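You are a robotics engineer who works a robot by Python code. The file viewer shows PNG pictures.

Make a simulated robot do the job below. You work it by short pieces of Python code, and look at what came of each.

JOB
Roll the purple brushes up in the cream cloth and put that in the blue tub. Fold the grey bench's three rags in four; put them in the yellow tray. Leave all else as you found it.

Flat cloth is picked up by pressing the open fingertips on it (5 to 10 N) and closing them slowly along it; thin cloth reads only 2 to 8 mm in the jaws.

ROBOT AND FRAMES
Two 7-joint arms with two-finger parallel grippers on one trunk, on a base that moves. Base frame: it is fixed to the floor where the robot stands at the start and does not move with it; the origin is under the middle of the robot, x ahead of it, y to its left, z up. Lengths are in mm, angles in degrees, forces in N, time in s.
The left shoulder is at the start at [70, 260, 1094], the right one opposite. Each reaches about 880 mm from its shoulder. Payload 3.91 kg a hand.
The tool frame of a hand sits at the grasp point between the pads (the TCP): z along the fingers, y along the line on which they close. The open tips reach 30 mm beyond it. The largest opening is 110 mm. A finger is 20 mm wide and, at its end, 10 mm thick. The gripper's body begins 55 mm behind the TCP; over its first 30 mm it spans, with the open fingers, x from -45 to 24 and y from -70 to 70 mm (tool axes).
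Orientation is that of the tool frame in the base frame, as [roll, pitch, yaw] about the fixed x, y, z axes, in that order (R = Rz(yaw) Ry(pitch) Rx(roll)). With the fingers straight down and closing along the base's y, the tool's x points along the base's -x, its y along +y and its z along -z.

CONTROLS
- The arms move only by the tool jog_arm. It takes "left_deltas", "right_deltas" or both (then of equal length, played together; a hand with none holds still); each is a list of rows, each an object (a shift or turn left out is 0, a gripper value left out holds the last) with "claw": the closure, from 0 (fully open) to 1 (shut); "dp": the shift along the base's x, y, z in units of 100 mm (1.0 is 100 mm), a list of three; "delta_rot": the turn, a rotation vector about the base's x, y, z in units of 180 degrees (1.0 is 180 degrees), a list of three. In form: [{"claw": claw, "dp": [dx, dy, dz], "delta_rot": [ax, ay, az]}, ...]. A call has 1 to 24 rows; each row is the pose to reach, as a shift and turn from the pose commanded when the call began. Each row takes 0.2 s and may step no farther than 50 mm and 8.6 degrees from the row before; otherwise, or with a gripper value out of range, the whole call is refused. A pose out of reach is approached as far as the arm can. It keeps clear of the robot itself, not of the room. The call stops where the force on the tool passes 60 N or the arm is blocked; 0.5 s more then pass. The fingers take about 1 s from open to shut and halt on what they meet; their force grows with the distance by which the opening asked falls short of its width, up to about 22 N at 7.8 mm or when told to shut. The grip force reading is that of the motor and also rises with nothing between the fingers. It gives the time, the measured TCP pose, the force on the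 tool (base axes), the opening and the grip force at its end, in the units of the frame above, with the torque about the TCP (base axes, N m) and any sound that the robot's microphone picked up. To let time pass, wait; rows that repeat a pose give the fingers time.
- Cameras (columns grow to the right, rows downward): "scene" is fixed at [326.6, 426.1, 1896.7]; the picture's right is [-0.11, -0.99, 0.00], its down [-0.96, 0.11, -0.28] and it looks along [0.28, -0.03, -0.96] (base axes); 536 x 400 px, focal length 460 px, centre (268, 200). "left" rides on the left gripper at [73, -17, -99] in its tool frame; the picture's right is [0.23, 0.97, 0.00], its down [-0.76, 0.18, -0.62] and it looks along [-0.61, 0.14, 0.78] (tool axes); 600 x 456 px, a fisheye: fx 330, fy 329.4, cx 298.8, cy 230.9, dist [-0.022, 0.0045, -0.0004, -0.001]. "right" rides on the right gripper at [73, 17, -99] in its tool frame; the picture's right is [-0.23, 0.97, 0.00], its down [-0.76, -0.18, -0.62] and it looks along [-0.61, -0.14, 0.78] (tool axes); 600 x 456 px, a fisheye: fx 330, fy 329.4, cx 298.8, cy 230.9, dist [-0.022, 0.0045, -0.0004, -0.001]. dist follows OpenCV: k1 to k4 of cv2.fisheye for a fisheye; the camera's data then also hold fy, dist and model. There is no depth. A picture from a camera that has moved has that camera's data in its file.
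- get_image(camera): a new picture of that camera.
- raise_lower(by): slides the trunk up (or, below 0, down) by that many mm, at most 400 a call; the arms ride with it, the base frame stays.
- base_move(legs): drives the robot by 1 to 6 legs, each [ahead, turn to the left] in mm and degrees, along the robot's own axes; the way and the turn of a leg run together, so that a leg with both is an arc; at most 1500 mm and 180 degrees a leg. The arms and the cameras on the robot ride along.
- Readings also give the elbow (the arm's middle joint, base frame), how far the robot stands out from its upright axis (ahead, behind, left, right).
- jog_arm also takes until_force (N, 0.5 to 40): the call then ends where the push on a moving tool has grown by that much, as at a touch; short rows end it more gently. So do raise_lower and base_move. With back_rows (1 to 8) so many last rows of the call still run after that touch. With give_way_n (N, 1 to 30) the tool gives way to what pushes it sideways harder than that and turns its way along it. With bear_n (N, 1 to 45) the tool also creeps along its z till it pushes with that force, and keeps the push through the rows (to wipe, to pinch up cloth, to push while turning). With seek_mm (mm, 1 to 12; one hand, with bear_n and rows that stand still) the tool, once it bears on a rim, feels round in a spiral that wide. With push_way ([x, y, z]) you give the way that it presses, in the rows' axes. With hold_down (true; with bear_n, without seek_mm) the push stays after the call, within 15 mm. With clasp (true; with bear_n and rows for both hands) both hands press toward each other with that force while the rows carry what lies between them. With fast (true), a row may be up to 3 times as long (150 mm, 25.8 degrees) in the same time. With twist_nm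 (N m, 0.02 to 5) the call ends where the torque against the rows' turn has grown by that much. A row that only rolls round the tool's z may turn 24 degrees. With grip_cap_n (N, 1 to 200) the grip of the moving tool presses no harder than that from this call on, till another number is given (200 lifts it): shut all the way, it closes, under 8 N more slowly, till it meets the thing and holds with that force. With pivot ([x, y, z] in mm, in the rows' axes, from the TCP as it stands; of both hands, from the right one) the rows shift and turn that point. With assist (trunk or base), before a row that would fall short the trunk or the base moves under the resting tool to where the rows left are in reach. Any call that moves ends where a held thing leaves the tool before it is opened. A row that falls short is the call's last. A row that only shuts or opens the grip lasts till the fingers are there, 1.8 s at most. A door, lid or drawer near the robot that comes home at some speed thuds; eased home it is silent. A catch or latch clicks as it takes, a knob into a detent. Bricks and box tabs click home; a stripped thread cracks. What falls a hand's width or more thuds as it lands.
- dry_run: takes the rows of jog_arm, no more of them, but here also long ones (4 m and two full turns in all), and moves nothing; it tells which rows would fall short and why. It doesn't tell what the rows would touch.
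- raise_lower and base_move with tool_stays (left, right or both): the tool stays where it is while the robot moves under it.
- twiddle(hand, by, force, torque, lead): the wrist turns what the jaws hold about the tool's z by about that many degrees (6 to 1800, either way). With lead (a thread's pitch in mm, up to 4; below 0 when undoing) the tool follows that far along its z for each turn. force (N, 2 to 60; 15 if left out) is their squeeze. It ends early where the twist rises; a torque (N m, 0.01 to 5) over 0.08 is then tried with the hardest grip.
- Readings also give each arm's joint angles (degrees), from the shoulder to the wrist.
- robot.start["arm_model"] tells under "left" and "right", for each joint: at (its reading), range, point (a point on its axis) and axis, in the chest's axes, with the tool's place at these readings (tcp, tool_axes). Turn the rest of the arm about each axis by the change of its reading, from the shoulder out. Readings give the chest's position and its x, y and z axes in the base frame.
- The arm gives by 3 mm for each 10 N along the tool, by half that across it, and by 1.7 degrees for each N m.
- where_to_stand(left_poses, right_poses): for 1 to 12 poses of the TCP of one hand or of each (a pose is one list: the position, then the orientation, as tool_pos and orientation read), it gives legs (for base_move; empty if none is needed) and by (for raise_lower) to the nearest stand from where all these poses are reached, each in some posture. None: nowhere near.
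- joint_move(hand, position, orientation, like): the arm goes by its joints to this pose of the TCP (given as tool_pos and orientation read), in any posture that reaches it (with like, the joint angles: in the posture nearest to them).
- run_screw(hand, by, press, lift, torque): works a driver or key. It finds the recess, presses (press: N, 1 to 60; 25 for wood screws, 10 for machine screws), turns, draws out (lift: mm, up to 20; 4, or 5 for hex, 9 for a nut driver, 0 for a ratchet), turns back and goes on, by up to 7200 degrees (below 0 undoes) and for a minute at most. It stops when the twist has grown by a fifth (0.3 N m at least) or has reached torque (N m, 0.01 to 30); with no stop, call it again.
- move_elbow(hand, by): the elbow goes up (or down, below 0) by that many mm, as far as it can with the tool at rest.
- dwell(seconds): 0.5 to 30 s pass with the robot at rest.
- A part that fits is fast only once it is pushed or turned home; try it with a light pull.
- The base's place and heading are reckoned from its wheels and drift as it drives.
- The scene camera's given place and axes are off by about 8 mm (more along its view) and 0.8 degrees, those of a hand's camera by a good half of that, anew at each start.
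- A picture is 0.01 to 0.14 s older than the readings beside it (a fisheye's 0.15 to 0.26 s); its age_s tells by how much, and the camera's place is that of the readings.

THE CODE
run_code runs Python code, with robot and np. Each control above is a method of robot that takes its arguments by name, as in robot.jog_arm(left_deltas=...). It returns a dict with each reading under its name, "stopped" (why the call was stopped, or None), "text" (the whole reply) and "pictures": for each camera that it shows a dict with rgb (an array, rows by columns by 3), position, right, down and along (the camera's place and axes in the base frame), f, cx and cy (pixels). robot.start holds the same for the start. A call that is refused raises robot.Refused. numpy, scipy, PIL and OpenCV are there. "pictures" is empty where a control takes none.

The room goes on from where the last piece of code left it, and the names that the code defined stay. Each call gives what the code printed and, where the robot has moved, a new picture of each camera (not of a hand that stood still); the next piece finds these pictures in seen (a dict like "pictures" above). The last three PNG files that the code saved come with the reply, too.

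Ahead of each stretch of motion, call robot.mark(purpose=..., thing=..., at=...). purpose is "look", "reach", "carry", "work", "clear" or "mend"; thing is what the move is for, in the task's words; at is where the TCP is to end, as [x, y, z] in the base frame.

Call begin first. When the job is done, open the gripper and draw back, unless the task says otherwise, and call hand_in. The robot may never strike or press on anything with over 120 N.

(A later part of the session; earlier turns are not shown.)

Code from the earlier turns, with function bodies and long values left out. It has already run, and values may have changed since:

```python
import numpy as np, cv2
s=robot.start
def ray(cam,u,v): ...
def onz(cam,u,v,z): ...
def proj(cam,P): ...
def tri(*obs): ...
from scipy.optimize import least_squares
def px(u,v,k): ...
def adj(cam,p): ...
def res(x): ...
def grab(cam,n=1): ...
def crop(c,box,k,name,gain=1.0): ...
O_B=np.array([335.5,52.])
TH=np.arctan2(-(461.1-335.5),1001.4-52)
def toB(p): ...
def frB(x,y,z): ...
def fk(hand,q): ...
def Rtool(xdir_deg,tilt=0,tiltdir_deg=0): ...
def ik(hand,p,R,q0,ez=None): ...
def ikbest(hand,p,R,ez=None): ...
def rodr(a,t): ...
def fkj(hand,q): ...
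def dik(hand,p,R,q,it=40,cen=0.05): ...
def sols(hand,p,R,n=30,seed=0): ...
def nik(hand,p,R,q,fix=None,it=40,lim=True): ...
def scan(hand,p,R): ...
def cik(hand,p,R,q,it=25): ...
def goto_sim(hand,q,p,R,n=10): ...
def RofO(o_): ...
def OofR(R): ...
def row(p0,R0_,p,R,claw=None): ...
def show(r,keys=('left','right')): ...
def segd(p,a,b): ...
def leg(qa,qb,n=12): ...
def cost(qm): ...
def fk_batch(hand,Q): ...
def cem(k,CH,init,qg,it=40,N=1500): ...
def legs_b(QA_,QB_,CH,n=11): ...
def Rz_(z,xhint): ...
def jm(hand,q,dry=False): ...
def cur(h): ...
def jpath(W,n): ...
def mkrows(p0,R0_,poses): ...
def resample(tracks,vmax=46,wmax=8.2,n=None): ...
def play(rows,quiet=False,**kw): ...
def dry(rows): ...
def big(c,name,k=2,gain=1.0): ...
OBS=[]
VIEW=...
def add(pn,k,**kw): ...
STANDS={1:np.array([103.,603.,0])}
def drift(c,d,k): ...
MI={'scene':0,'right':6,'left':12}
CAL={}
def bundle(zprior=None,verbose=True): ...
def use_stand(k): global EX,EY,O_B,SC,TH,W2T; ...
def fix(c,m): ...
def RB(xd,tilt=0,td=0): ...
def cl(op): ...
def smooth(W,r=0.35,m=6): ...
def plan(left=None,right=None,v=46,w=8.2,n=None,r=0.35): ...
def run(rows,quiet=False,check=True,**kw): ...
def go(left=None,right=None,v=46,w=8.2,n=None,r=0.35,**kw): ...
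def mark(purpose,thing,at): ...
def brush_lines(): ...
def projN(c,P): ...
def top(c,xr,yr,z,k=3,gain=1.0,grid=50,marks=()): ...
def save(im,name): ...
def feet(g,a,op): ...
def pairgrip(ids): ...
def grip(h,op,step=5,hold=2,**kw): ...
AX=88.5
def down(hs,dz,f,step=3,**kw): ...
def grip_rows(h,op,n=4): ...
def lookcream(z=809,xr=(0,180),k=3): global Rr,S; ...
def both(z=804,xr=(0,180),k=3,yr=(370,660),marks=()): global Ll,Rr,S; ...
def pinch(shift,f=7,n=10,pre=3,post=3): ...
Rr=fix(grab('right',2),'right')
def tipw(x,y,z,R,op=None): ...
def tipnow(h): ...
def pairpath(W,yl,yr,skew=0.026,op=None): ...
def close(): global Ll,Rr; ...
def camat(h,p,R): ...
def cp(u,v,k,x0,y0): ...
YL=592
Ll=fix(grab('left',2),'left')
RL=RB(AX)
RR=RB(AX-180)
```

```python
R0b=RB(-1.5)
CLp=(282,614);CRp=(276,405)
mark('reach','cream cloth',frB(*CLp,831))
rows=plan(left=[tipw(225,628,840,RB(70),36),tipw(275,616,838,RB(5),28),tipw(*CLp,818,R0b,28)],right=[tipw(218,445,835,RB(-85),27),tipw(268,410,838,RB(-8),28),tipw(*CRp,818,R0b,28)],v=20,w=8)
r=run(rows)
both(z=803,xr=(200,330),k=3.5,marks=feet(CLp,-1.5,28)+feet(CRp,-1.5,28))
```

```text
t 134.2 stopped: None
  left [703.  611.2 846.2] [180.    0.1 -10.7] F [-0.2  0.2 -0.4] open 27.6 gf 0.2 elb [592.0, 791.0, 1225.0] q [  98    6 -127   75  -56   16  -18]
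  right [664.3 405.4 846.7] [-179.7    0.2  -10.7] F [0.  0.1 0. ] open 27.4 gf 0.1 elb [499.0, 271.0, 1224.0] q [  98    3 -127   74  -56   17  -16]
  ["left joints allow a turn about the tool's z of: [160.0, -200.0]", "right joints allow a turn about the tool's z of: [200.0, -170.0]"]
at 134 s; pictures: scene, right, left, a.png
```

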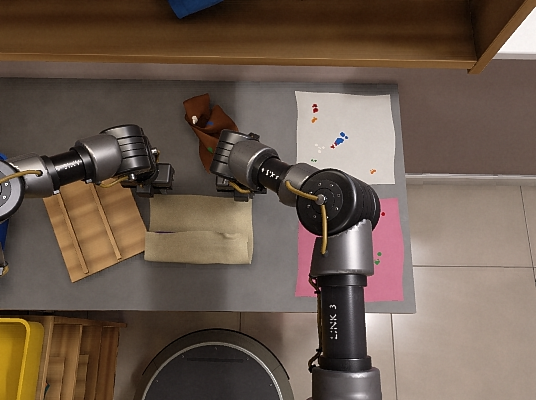

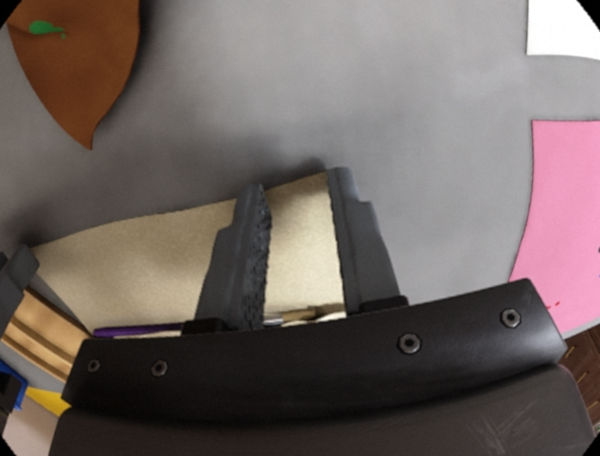

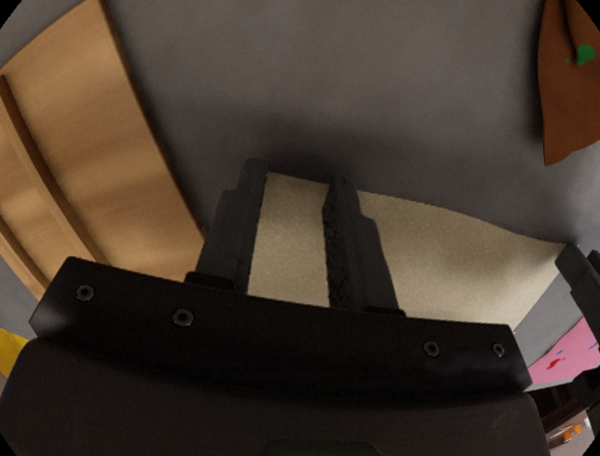

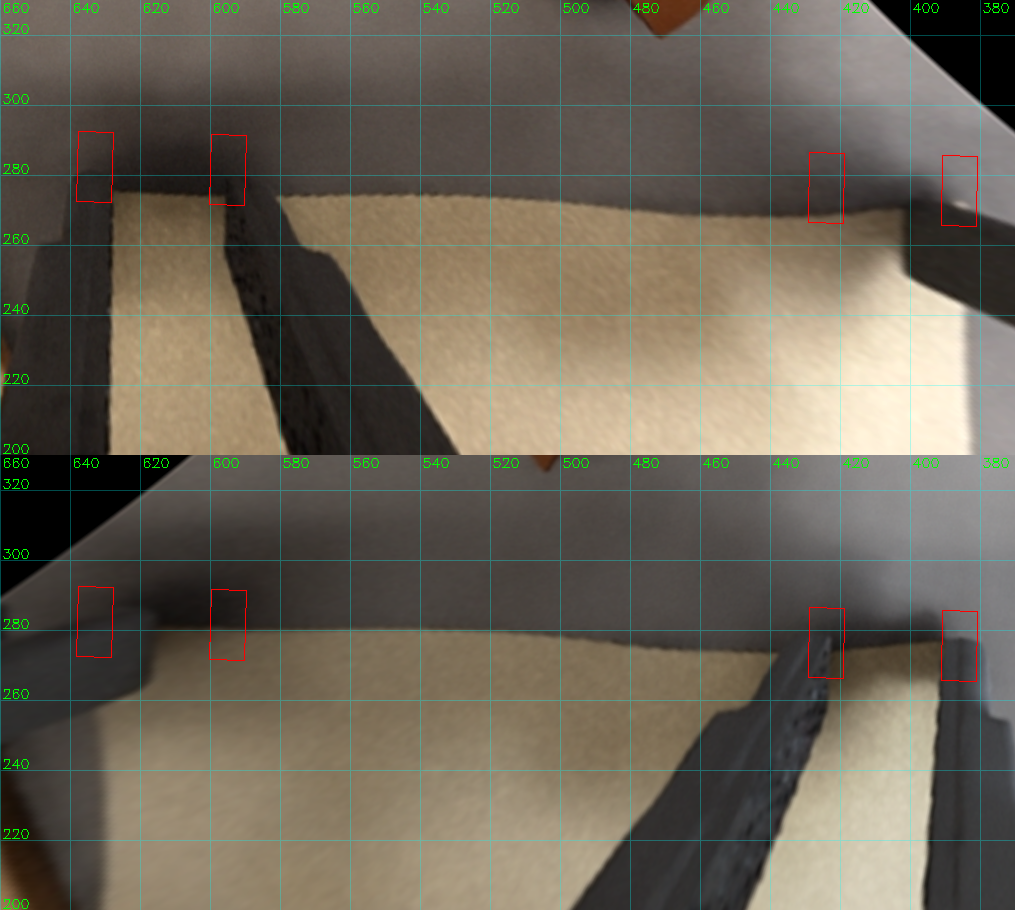

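```python
FING={'left':[((1,-1),(441,364)),((-1,-1),(438,455)),((1,1),(1040,490)),((-1,1),(1001,567))],'right':[((1,-1),(441,508)),((-1,-1),(483,583)),((1,1),(1051,385)),((-1,1),(1053,480))]}
def bundle(zprior=None,verbose=True):
    names=sorted({o_[1] for o_ in OBS});ns=len(STANDS);b0=19+3*ns;idx={};x0=[0.]*18+[800.]+[0.]*(3*ns)
    for n in names:
        ob=[o_ for o_ in OBS if o_[1]==n][0];P=onz(VIEW[ob[0]][0],ob[2],ob[3],820 if n[0]=='_' else 800);idx[n]=len(x0);x0+=list(P if n[0]=='_' else P[:2])
    x0+=[10,56,28]
    def cams(x):
        cs={}
        for pn,(c,m,k) in VIEW.items():
            c=adj(c,x[MI[m]:MI[m]+6])
            if k>0:c=drift(c,x[16+3*k:19+3*k],k)
            cs[pn]=c
        return cs
    def pt(x,n): i=idx[n];return x[i:i+3] if n[0]=='_' else np.array([x[i],x[i+1],x[18]])
    def f(x):
        cs=cams(x);r=list(x[0:3]/[6,6,10])+list(x[3:6]/0.7)+list(x[6:9]/3)+list(x[9:12]/0.35)+list(x[12:15]/3)+list(x[15:18]/0.35)+list(x[19:b0]/40)
        r.append((x[18]-zprior)/0.7 if zprior else 0);r+=list((x[-3:]-[10,56,28])/[1,2,1.5])
        for h,pn in(('left','L0'),('right','R0')):
            p_=np.array(s[h+'_tool_pos']);R_=RofO(s[h+'_orientation'])
            for (sx,sy),ob in FING[h]: r+=list((proj(cs[pn],p_+R_@(x[-3:]*[sx,sy,1]))-px(*ob,2.5))/0.8)
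        for pn,n,u,v in OBS: r+=list((proj(cs[pn],pt(x,n))-[u,v])/0.9)
        return np.array(r)
    o_=least_squares(f,np.array(x0),loss='soft_l1',f_scale=2);x=o_.x
    rr=o_.fun[-2*len(OBS):].reshape(-1,2)*0.9
    if verbose:
        print('rms',np.sqrt((rr**2).mean()).round(2),[(OBS[i][:2],rr[i].round(1)) for i in np.argsort(-np.abs(rr).max(1))[:4]]);print(np.array2string(x[:b0],precision=2),x[-3:],o_.fun[-2*len(OBS)-16:-2*len(OBS)])
    CAL.update(x=x,pts={n:pt(x,n) for n in names})
oldO,oldTH=O_B.copy(),TH
bundle(802.5);use_stand(1);print(O_B-oldO,np.degrees(TH-oldTH))
O_B=oldO;TH=oldTH;EX=np.array([np.cos(TH),np.sin(TH),0]);EY=np.array([-np.sin(TH),np.cos(TH),0])
both(z=803,xr=(200,330),k=3.5,marks=feet(CLp,-1.5,28)+feet(CRp,-1.5,28))
```

```text
rms 0.38 [(('R0', 'pNL'), array([-0. , -1.6])), (('Rc', '_f7'), array([-1.2,  0.4])), (('Ld', 'cNL'), array([0.1, 1.2])), (('Lc', '_e1'), array([ 0.4, -1.1]))]
[  2.67   1.66   8.4    0.31   1.48   0.62   0.82  -3.81   0.32   0.18
   0.4   -0.06   1.69   0.98  -1.15   0.34  -0.21  -0.29 802.55  -9.5
  -0.13   1.31] [ 9.6 56.  27.1] [ 0.3 -0.1 -0.1  0.5 -0.2 -1.1  0.1 -0.7  0.6 -0.  -0.6  1.4  0.1  0.4
  0.4 -0.7]
[-0.1  0.9] 0.12006523441178908
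at 134 s; pictures: a.png
```

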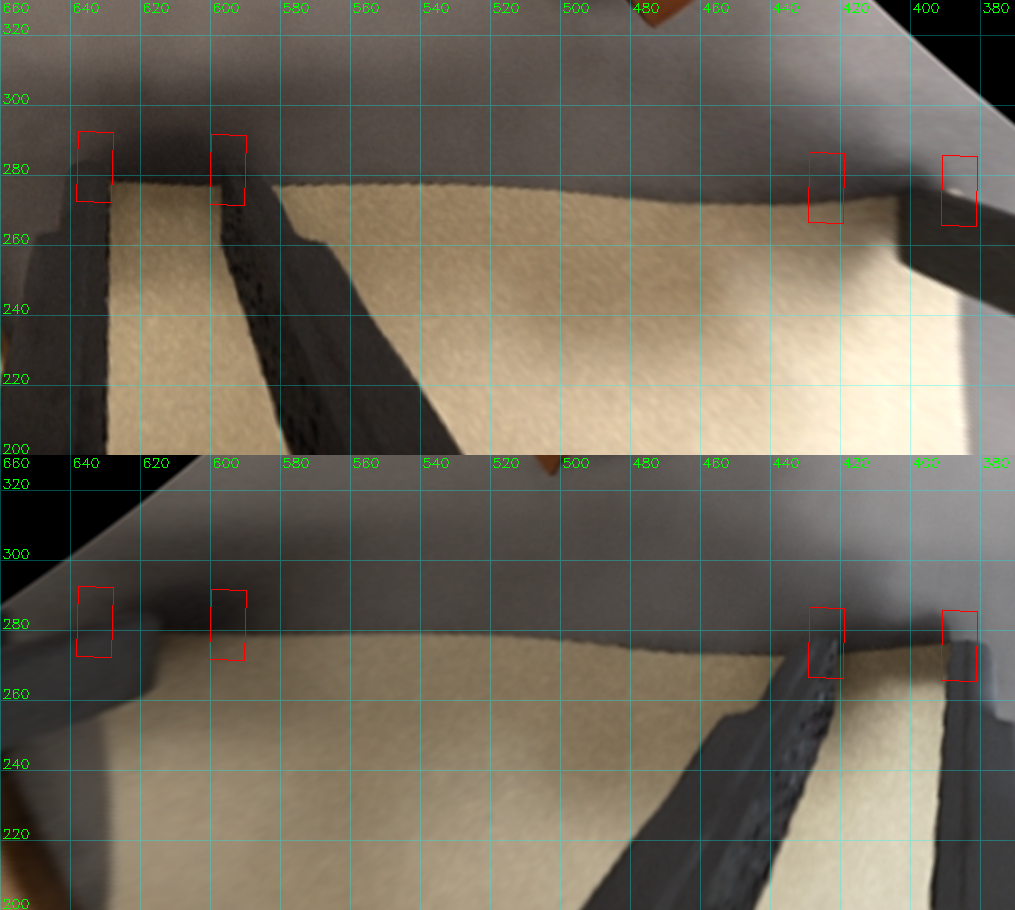

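```python
CLp=(273.5,612);CRp=(270,406)
r=go(left=[tipw(*CLp,809,R0b,28)],right=[tipw(*CRp,809,R0b,28)],v=6,quiet=True)
r=down(['left','right'],11,2.5,3)
mark('work','cream cloth',frB(273,600,831))
r=pinch({'left':-EY*13,'right':EY*13},f=6,n=9,post=4)
close();print(tipnow('left'),tipnow('right'))
```

```text
t 136.6 stopped: stopped in row 4 (left hand): the force on the tool changed by as much as was asked; the commanded pose now lies on the row's line, as far along as the tool got
  left [695.  610.  831.2] [179.9   0.1 -10.6] F [ 0.  -0.1  0.3] open 27.6 gf 0.0 elb [593.0, 791.0, 1215.0] q [  96    6 -127   76  -56   14  -18]
  right [659.1 407.3 831.5] [179.8  -0.3 -10.7] F [-0.1  0.2  0.9] open 27.4 gf 0.0 elb [499.0, 272.0, 1214.0] q [  96    3 -127   75  -56   15  -15]
  ["left joints allow a turn about the tool's z of: [160.0, -200.0]", "right joints allow a turn about the tool's z of: [200.0, -170.0]", "stopped in row 4 (left hand): the force on the tool changed by as much as was asked; the commanded pose now lies on the row's line, as far along as the tool got"]
t 139.9 stopped: None
  left [692.5 598.  830.9] [-179.7   -0.1  -10.5] F [0.4 3.5 6. ] open 0.0 gf 17.4 elb [591.0, 780.0, 1212.0] q [  96    4 -126   75  -57   14  -17]
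  right [660.7 419.7 831.2] [179.7  -0.4 -10.8] F [-0.6 -3.3  6.1] open 1.9 gf 22.2 elb [501.0, 283.0, 1211.0] q [  96    1 -126   73  -56   15  -15]
  ["left joints allow a turn about the tool's z of: [160.0, -200.0]", "right joints allow a turn about the tool's z of: [200.0, -170.0]"]
[273.5 599.6 802.9] [270.2 418.2 803.2]
at 140 s; pictures: scene, right, left, a.png, b.png
```

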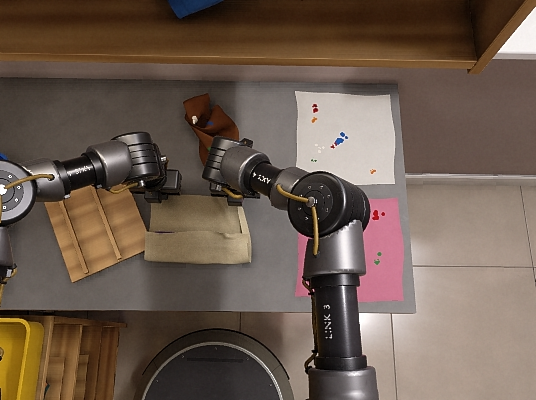

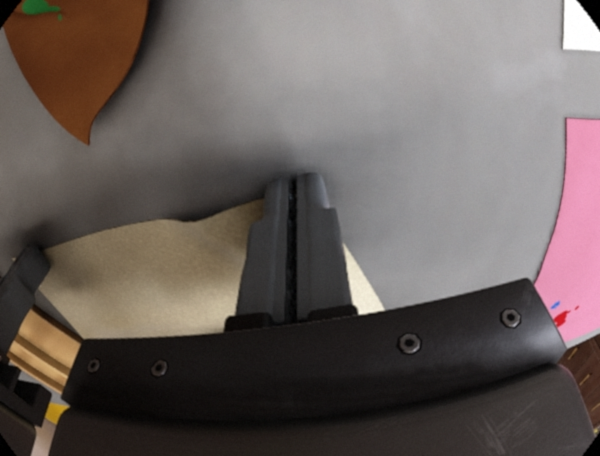

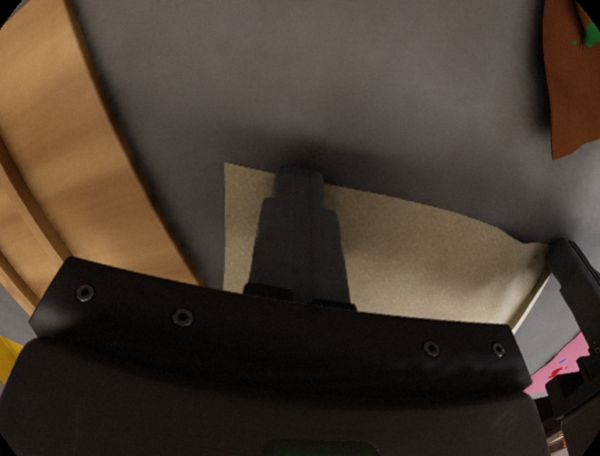

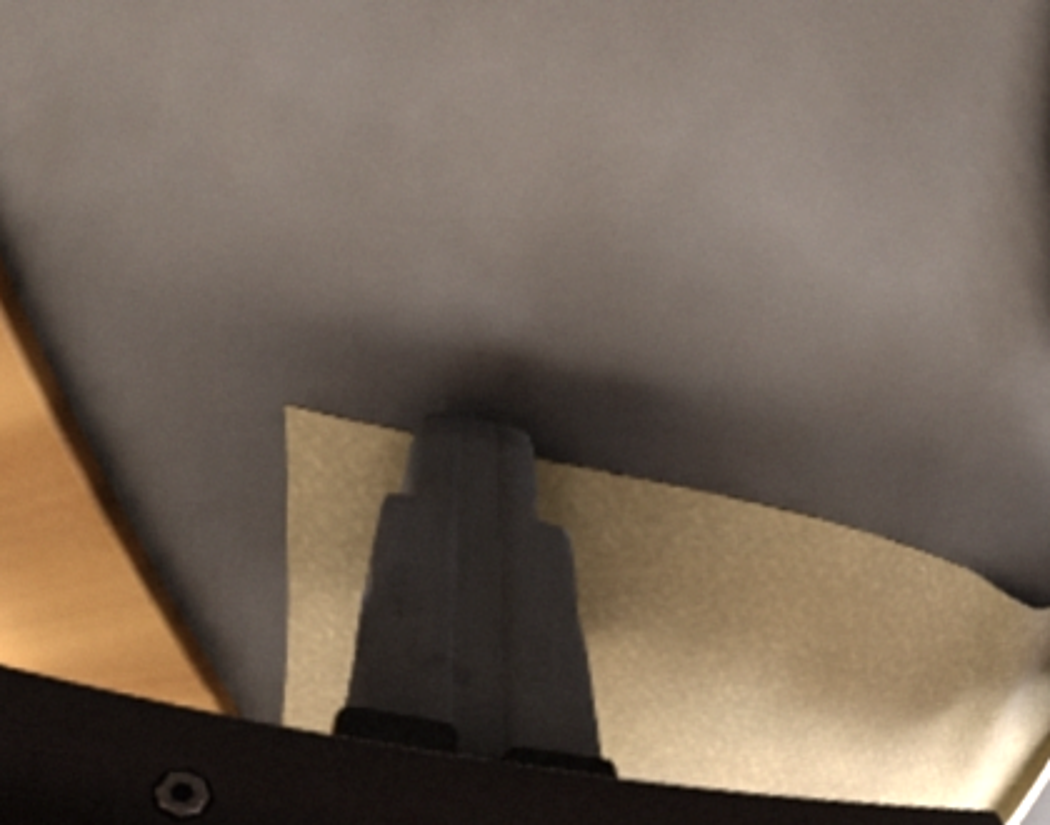

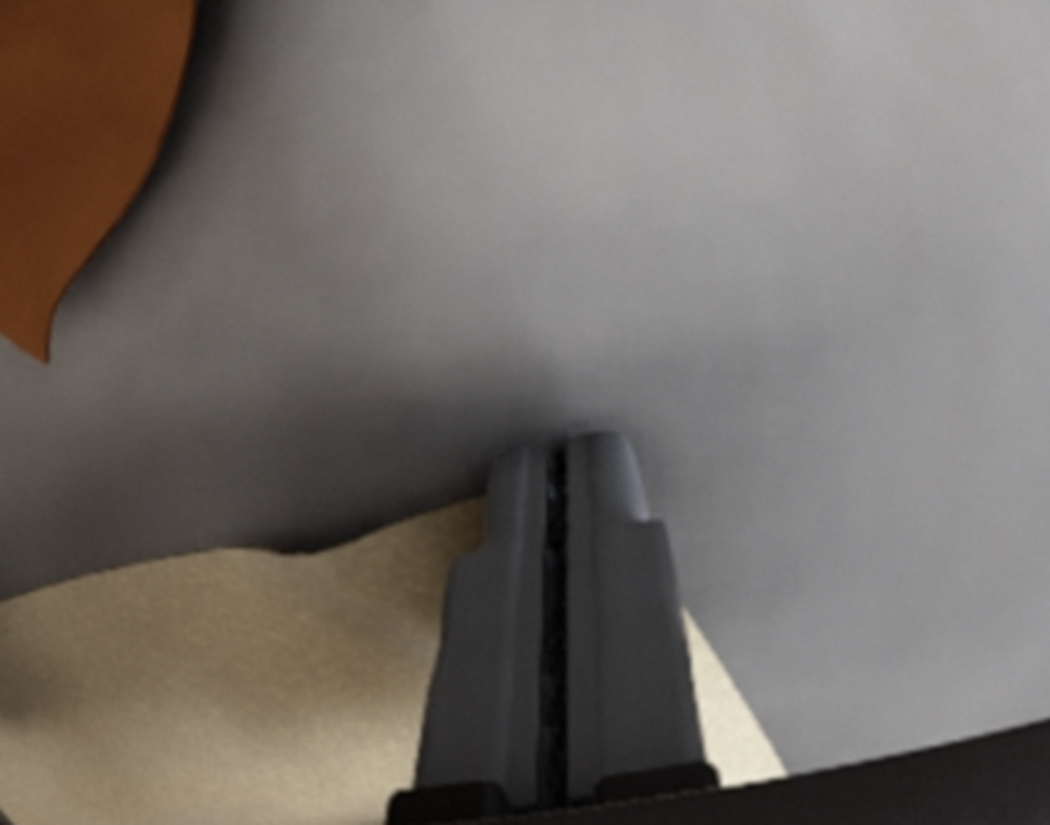

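```python
print(toB(onz(Ll,*cp(287,406,2.5,110,0),803)))
mark('mend','cream cloth',frB(271,604,831))
r=go(left=[tipw(273,600,811,R0b,4),tipw(271,604,812,R0b,36),tipw(271,604,807,R0b,36)],v=3.5,r=0,quiet=True)
r=down(['left'],9,2.5,3)
r=pinch({'left':-EY*12},f=8,n=12,post=4)
close();print(tipnow('left'),tipnow('right'))
```

```text
[278.9 633.2 803. ]
t 142.5 stopped: stopped in row 3 (left hand): the force on the tool changed by as much as was asked; the commanded pose now lies on the row's line, as far along as the tool got
  left [690.3 601.6 831.3] [179.7   0.  -10.6] F [-0.1  0.   0. ] open 35.8 gf 0.0 elb [592.0, 787.0, 1213.0] q [  96    5 -126   76  -56   14  -17]
  ["left joints allow a turn about the tool's z of: [160.0, -200.0]", "stopped in row 3 (left hand): the force on the tool changed by as much as was asked; the commanded pose now lies on the row's line, as far along as the tool got"]
t 146.4 stopped: None
  left [689.7 593.2 830.9] [179.9  -0.1 -10.4] F [1.7 5.  7.2] open 1.9 gf 14.2 elb [591.0, 778.0, 1211.0] q [  95    4 -125   75  -57   14  -16]
  ["left joints allow a turn about the tool's z of: [170.0, -200.0]"]
[271.5 594.2 802.9] [270.1 418.6 803.4]
at 147 s; pictures: scene, left, a.png, b.png
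```

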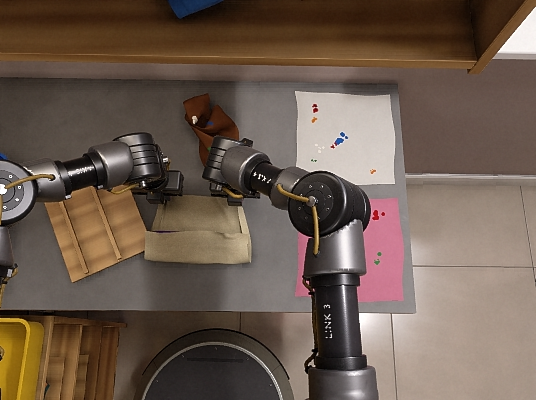

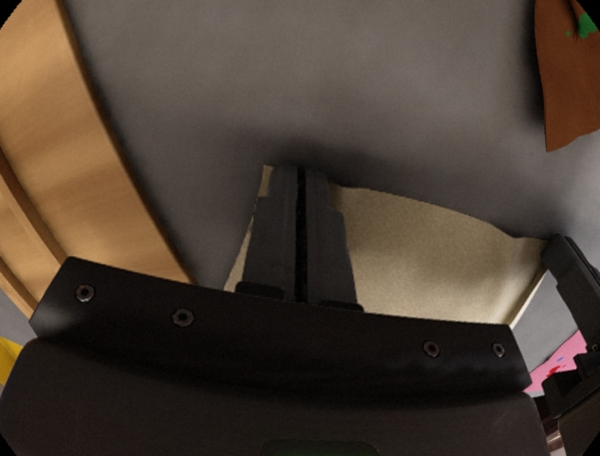

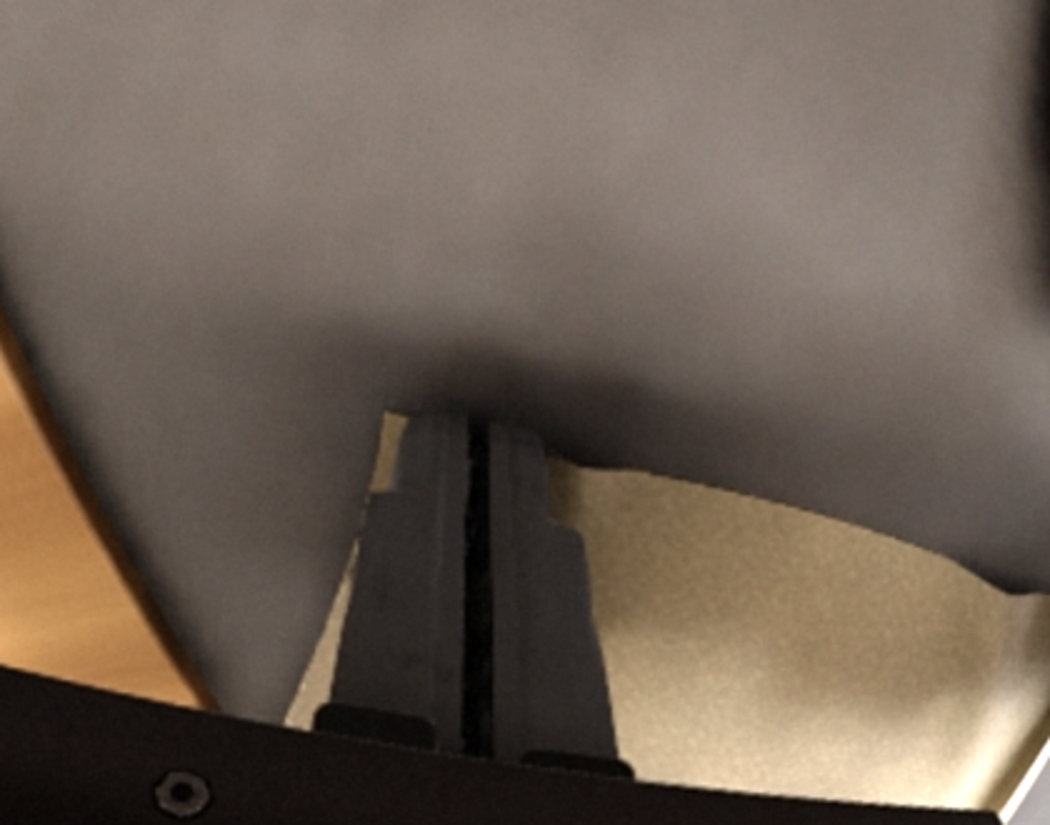

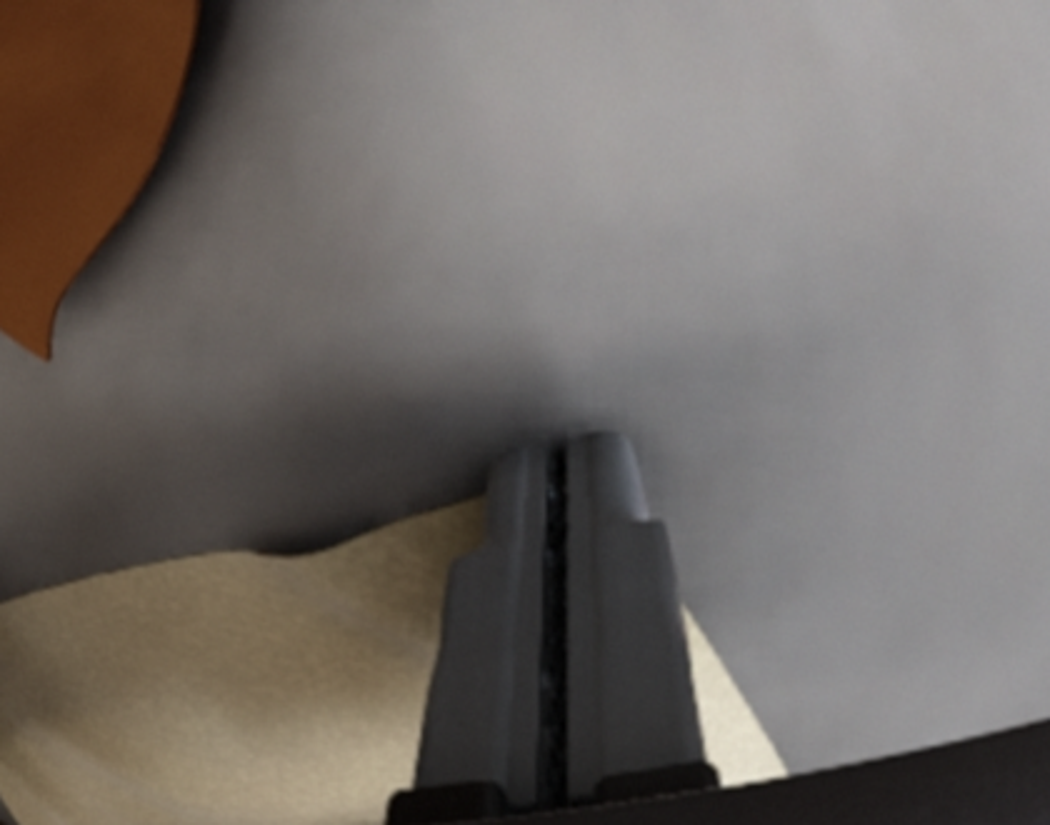

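```python
def pp2(W,yl,yr,ax=-1.5,skew=0.012,op=None):
    "tool x along the fold; t>0: fingers point along +x of the fold"
    L_=[];R_=[];ym=(yl+yr)/2
    for w in W:
        x,z,t=w[:3];o_=w[3] if len(w)>3 else op;R=RB(ax,abs(t),ax if t>=0 else ax+180)
        L_.append(tipw(x+(yl-ym)*skew,yl,z,R,o_));R_.append(tipw(x+(yr-ym)*skew,yr,z,R,o_))
    return dict(left=L_,right=R_)
YL,YR=597,416
print(dry(plan(**pp2([(269,812,0),(260,838,3),(233,868,10),(195,886,18),(168,897,24),(125,880,32),(98,840,36),(92,815,38)],YL,YR),v=12,w=4)))
mark('work','cream cloth',frB(157,YL,922))
r=run(plan(**pp2([(269,812,0),(260,838,3),(233,868,10),(195,886,18),(170,895,24)],YL,YR),v=11,w=4))
close();S=fix(grab('scene',2),'scene');save(top(S,(60,300),(360,660),815,3,1.3,grid=20),'c.png')
```

```text
left hand would fall short: row 18, 19, 20, 21, 22, 23, 24 (row 18: the arm would meet the other arm; short by 7.0 mm and 1.0 degrees; another posture of the arm reaches the last pose; with assist the robot looks for a place from which the rows are in reach)
right hand would fall short: row 24 (row 24: joint 2, 5 at its end (1 is at the shoulder); short by 12.0 mm and 1.0 degrees; another posture of the arm reaches the last pose; with assist the robot looks for a place from which the rows are in reach)
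t 152.9 stopped: None
  left [578.6 610.4 917.6] [179.9 -23.9 -10.8] F [ 0.1  0.1 -0.4] open 1.9 gf 14.1 elb [579.0, 792.0, 1295.0] q [ 108    6 -120  124  -66  -22   25]
  right [549.2 435.2 920.8] [-179.9  -24.   -10.5] F [-0.4  0.6  0.3] open 1.7 gf 22.5 elb [483.0, 268.0, 1301.0] q [ 109    4 -121  123  -66  -21   26]
  ["left joints allow a turn about the tool's z of: [200.0, -150.0]", "right joints allow a turn about the tool's z of: [140.0, -200.0]"]
at 153 s; pictures: scene, right, left, a.png, b.png, c.png
```

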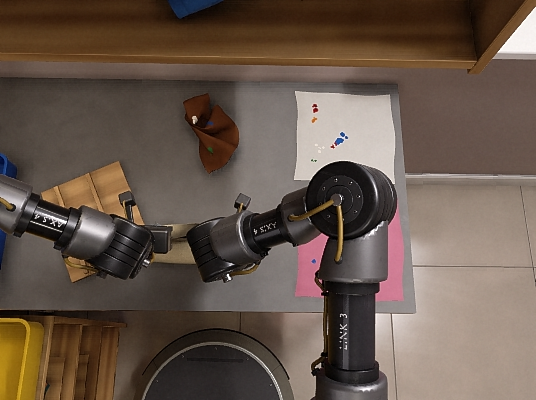

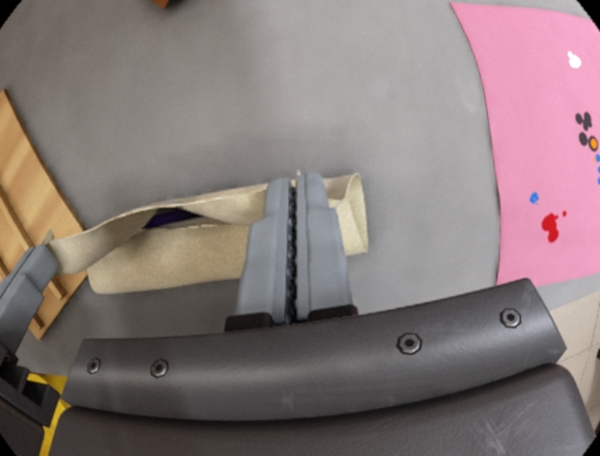

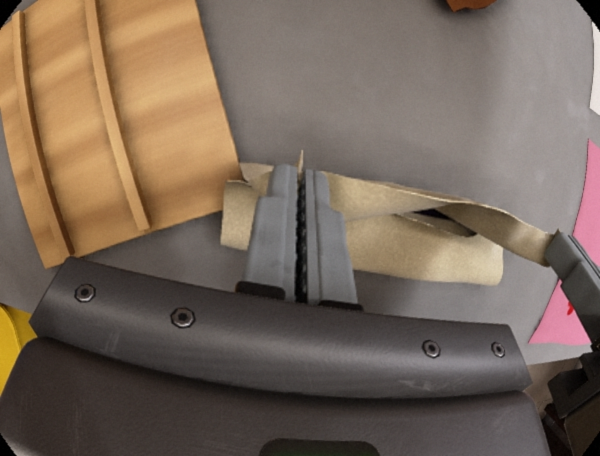

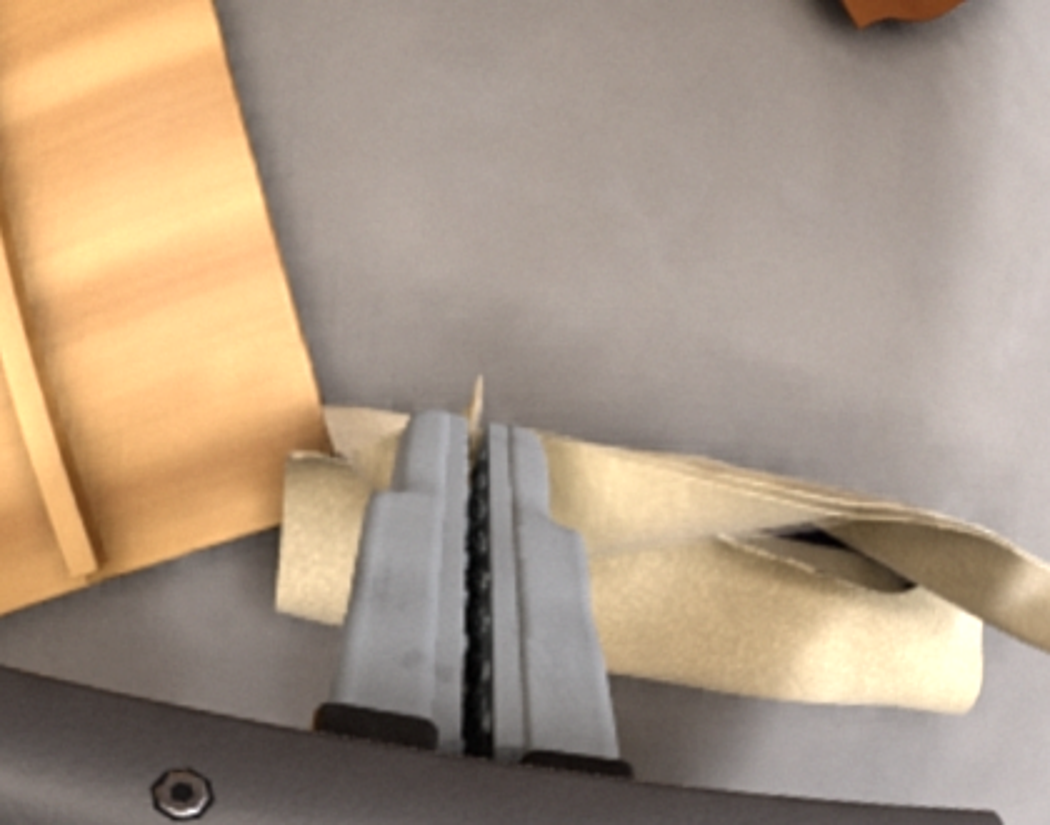

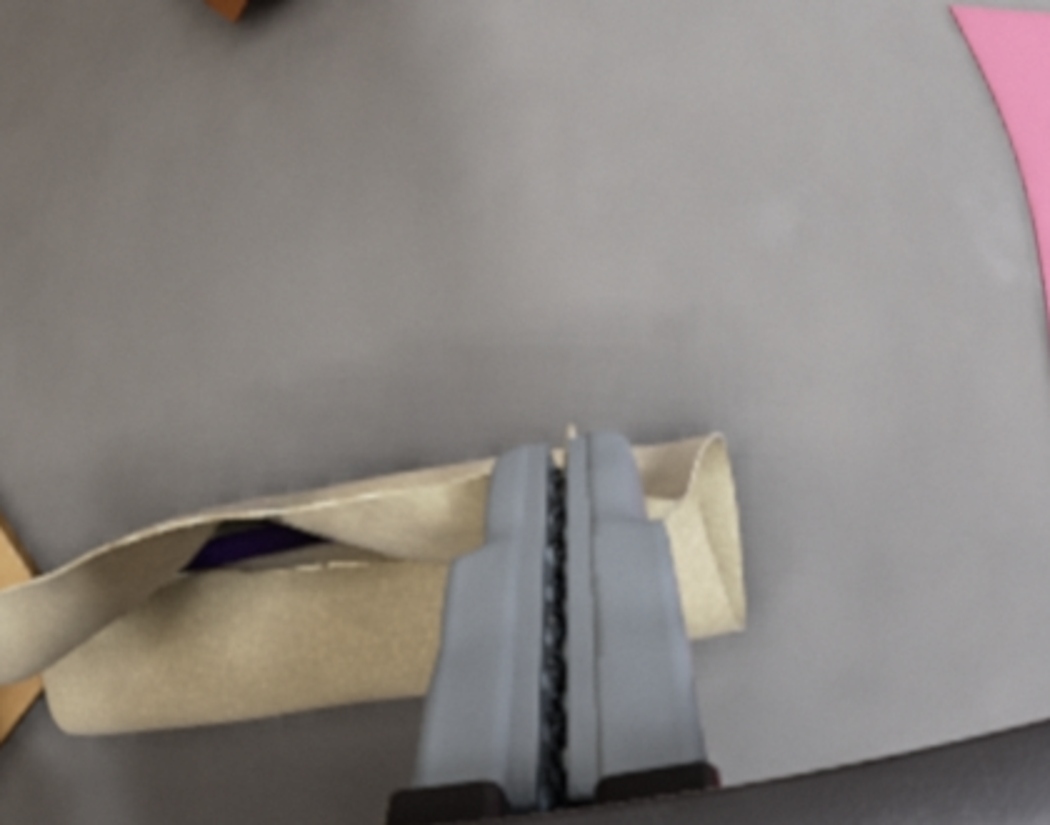

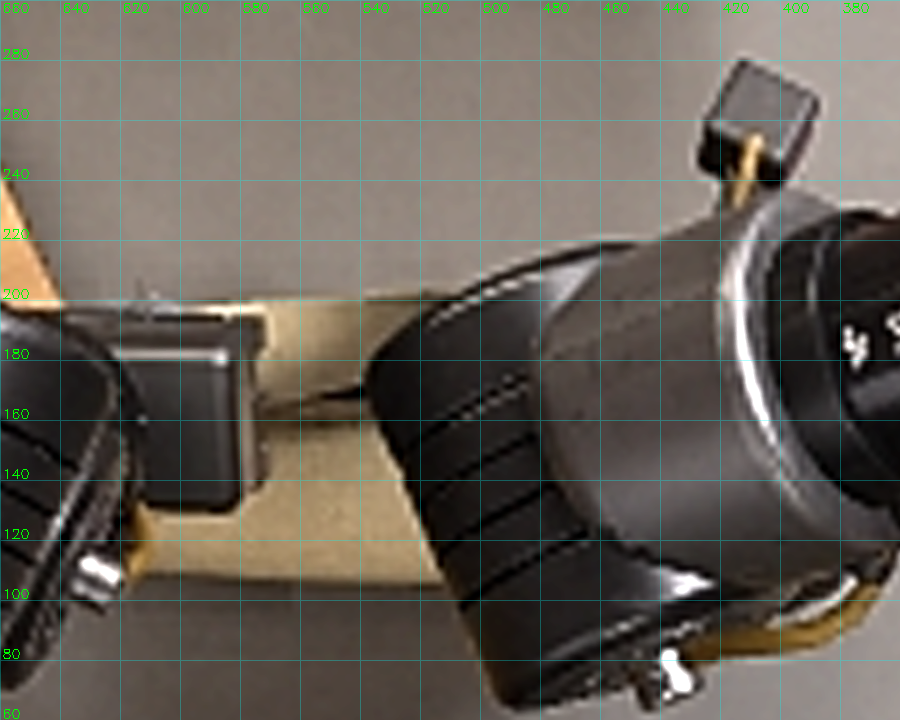

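```python
save(np.vstack([top(c,(80,210),(360,660),815,4,1.1,grid=20) for c in(Ll,Rr)]),'c.png');print(tipnow('left'),tipnow('right'))
crop(Rr,(70,170,270,310),6,'a.png',1.2)
for nm,a_,b_ in (('rearL',(276,609),(62,730)),('rearR',(972,708),(745,628))):
    p,e=tri((Ll,*cp(*a_,2.5,110,0)),(Rr,*cp(*b_,2.5,70,0)));print(nm,toB(p),e)
```

```text
[170.3 593.4 892. ] [168.9 415.9 895.2]
rearL [115.5 632.2 816.7] [1.5, 1.5]
rearR [110.1 383.6 813.7] [0.9, 0.9]
at 153 s; pictures: c.png, a.png
```

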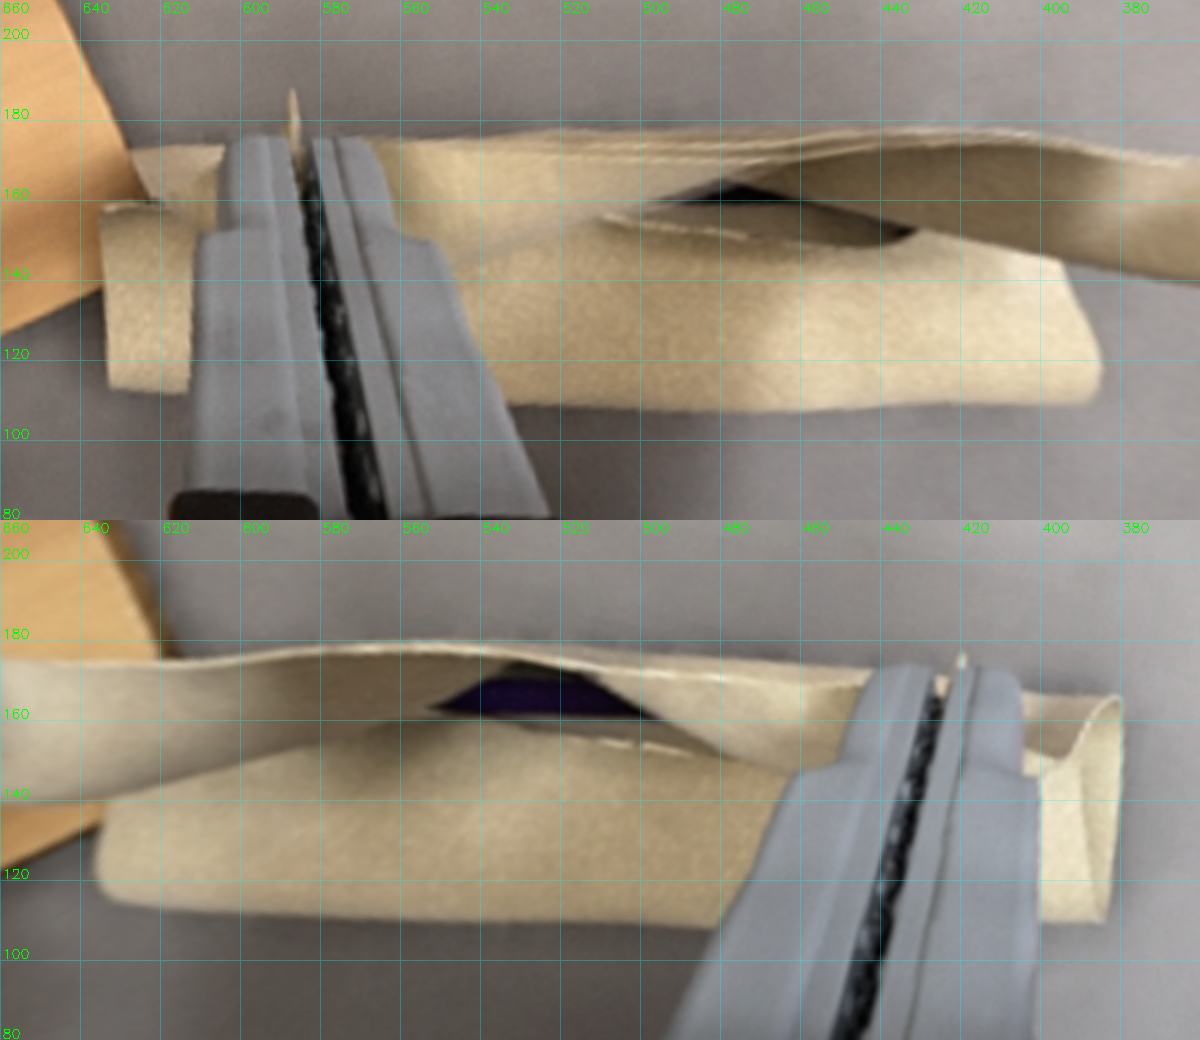

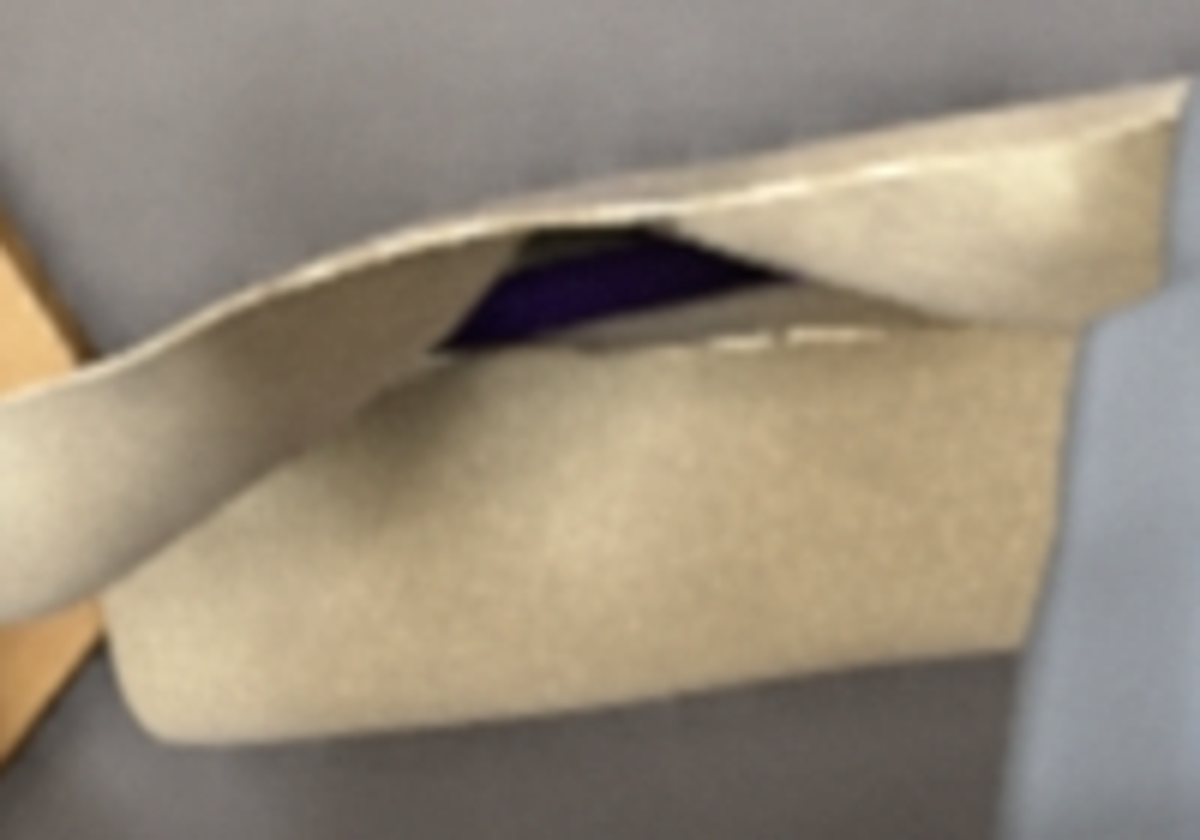

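```python
mark('work','cream cloth',frB(197,YL,927))
r=run(plan(**pp2([(200,888,24),(217,884,24),(207,901,24)],YL-1,YR),v=6,w=4,r=0.25))
def pack(z=815,xr=(60,220)):
    global Ll,Rr
    Ll=fix(grab('left',2),'left');Rr=fix(grab('right',2),'right')
    save(np.vstack([top(c,xr,(360,660),z,3.5,1.1,grid=20) for c in(Ll,Rr)]),'c.png');print(tipnow('left'),tipnow('right'))
pack()
```

```text
t 155.8 stopped: None
  left [616.8 607.7 925.7] [179.9 -23.8 -10.3] F [-0.2  0.2 -0.6] open 1.9 gf 14.5 elb [582.0, 812.0, 1295.0] q [ 108    9 -120  118  -65  -19   16]
  right [585.8 429.  925.9] [-179.9  -23.9  -10.5] F [-0.3  0.6  0.2] open 1.7 gf 21.5 elb [481.0, 252.0, 1298.0] q [ 108    7 -120  116  -64  -18   17]
  ["left joints allow a turn about the tool's z of: [190.0, -160.0]", "right joints allow a turn about the tool's z of: [150.0, -190.0]"]
[208.4 596.8 900.1] [206.  415.5 900.3]
at 156 s; pictures: scene, right, left, c.png
```

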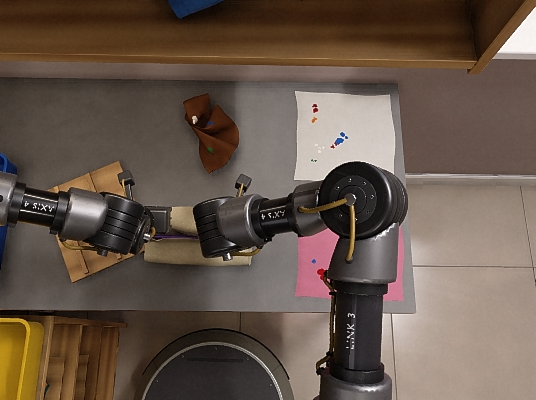

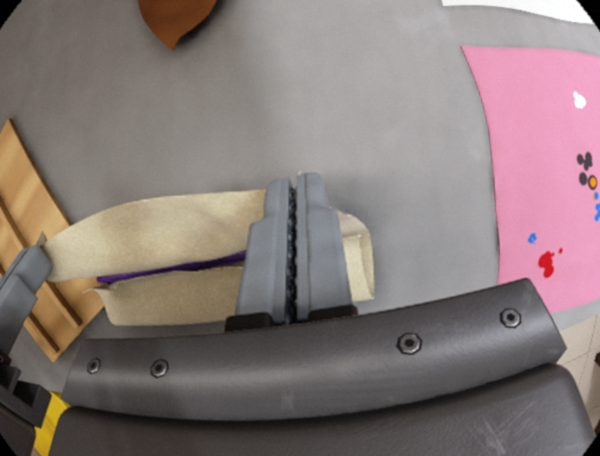

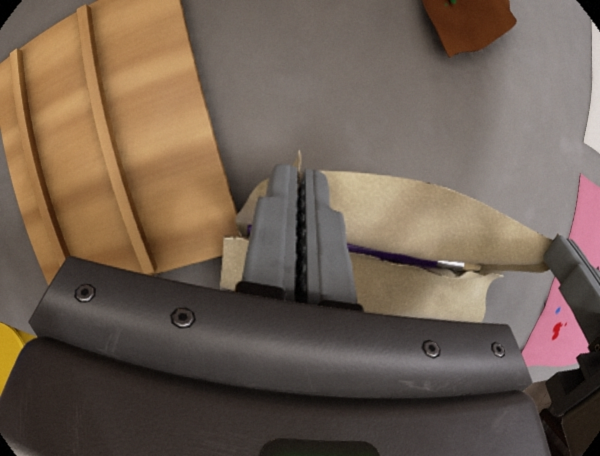

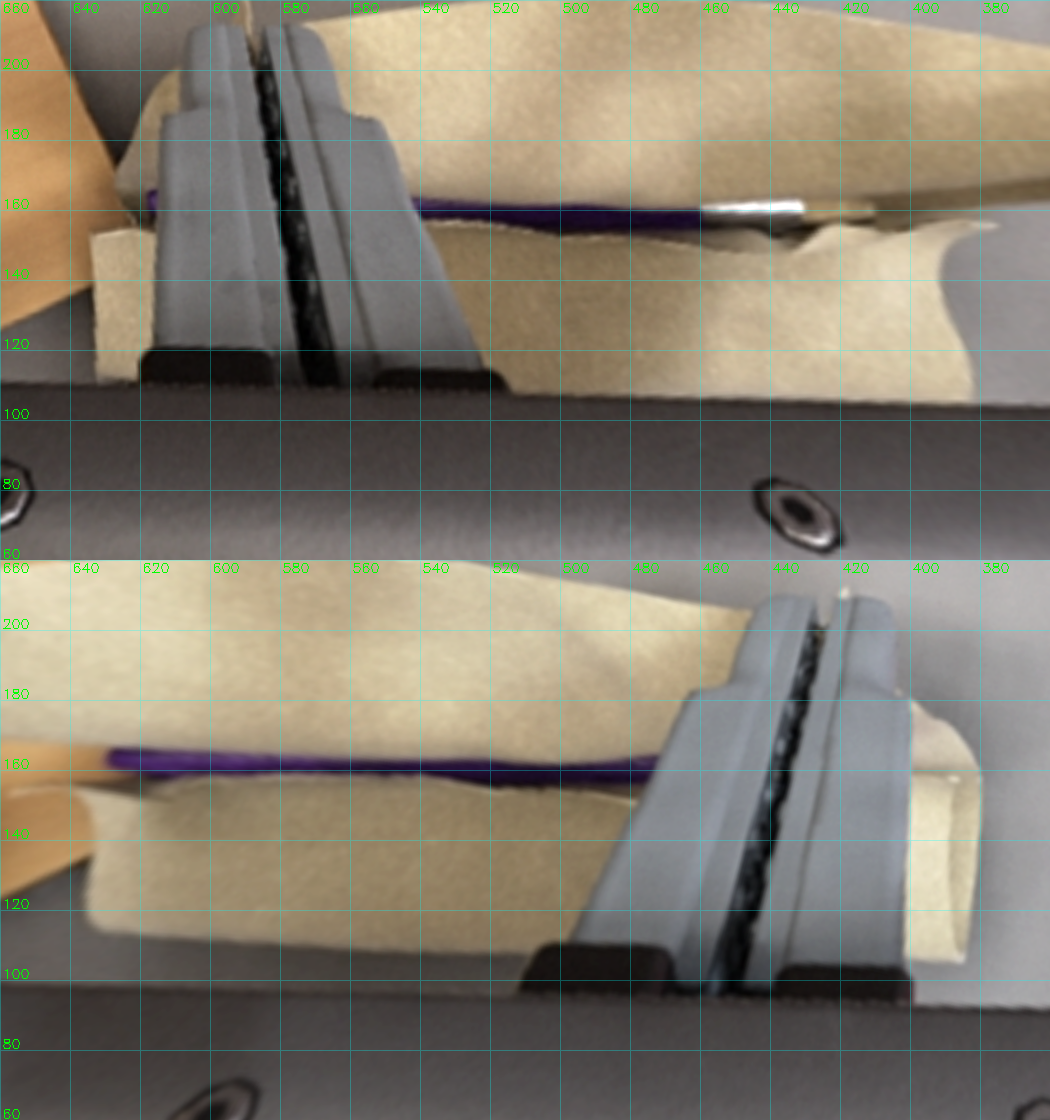

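```python
mark('mend','cream cloth',frB(268,YL,835))
r=run(plan(**pp2([(240,872,16),(262,835,6),(269,808,0)],YL-1,YR),v=11,w=4))
pack(xr=(80,300))
```

```text
t 158.9 stopped: None
  left [688.8 594.2 836.6] [179.8  -0.4 -10.7] F [0.2 0.2 0.2] open 1.9 gf 14.8 elb [591.0, 784.0, 1215.0] q [  96    5 -124   77  -58   13  -16]
  right [659.4 418.2 836.3] [-180.    -0.3  -10.4] F [-0.1  0.   0.2] open 1.7 gf 21.8 elb [500.0, 276.0, 1214.0] q [  96    2 -125   74  -58   14  -15]
  ["left joints allow a turn about the tool's z of: [170.0, -200.0]", "right joints allow a turn about the tool's z of: [200.0, -170.0]"]
[270.6 595.  808.6] [269.2 416.7 808.3]
at 159 s; pictures: scene, right, left, c.png
```

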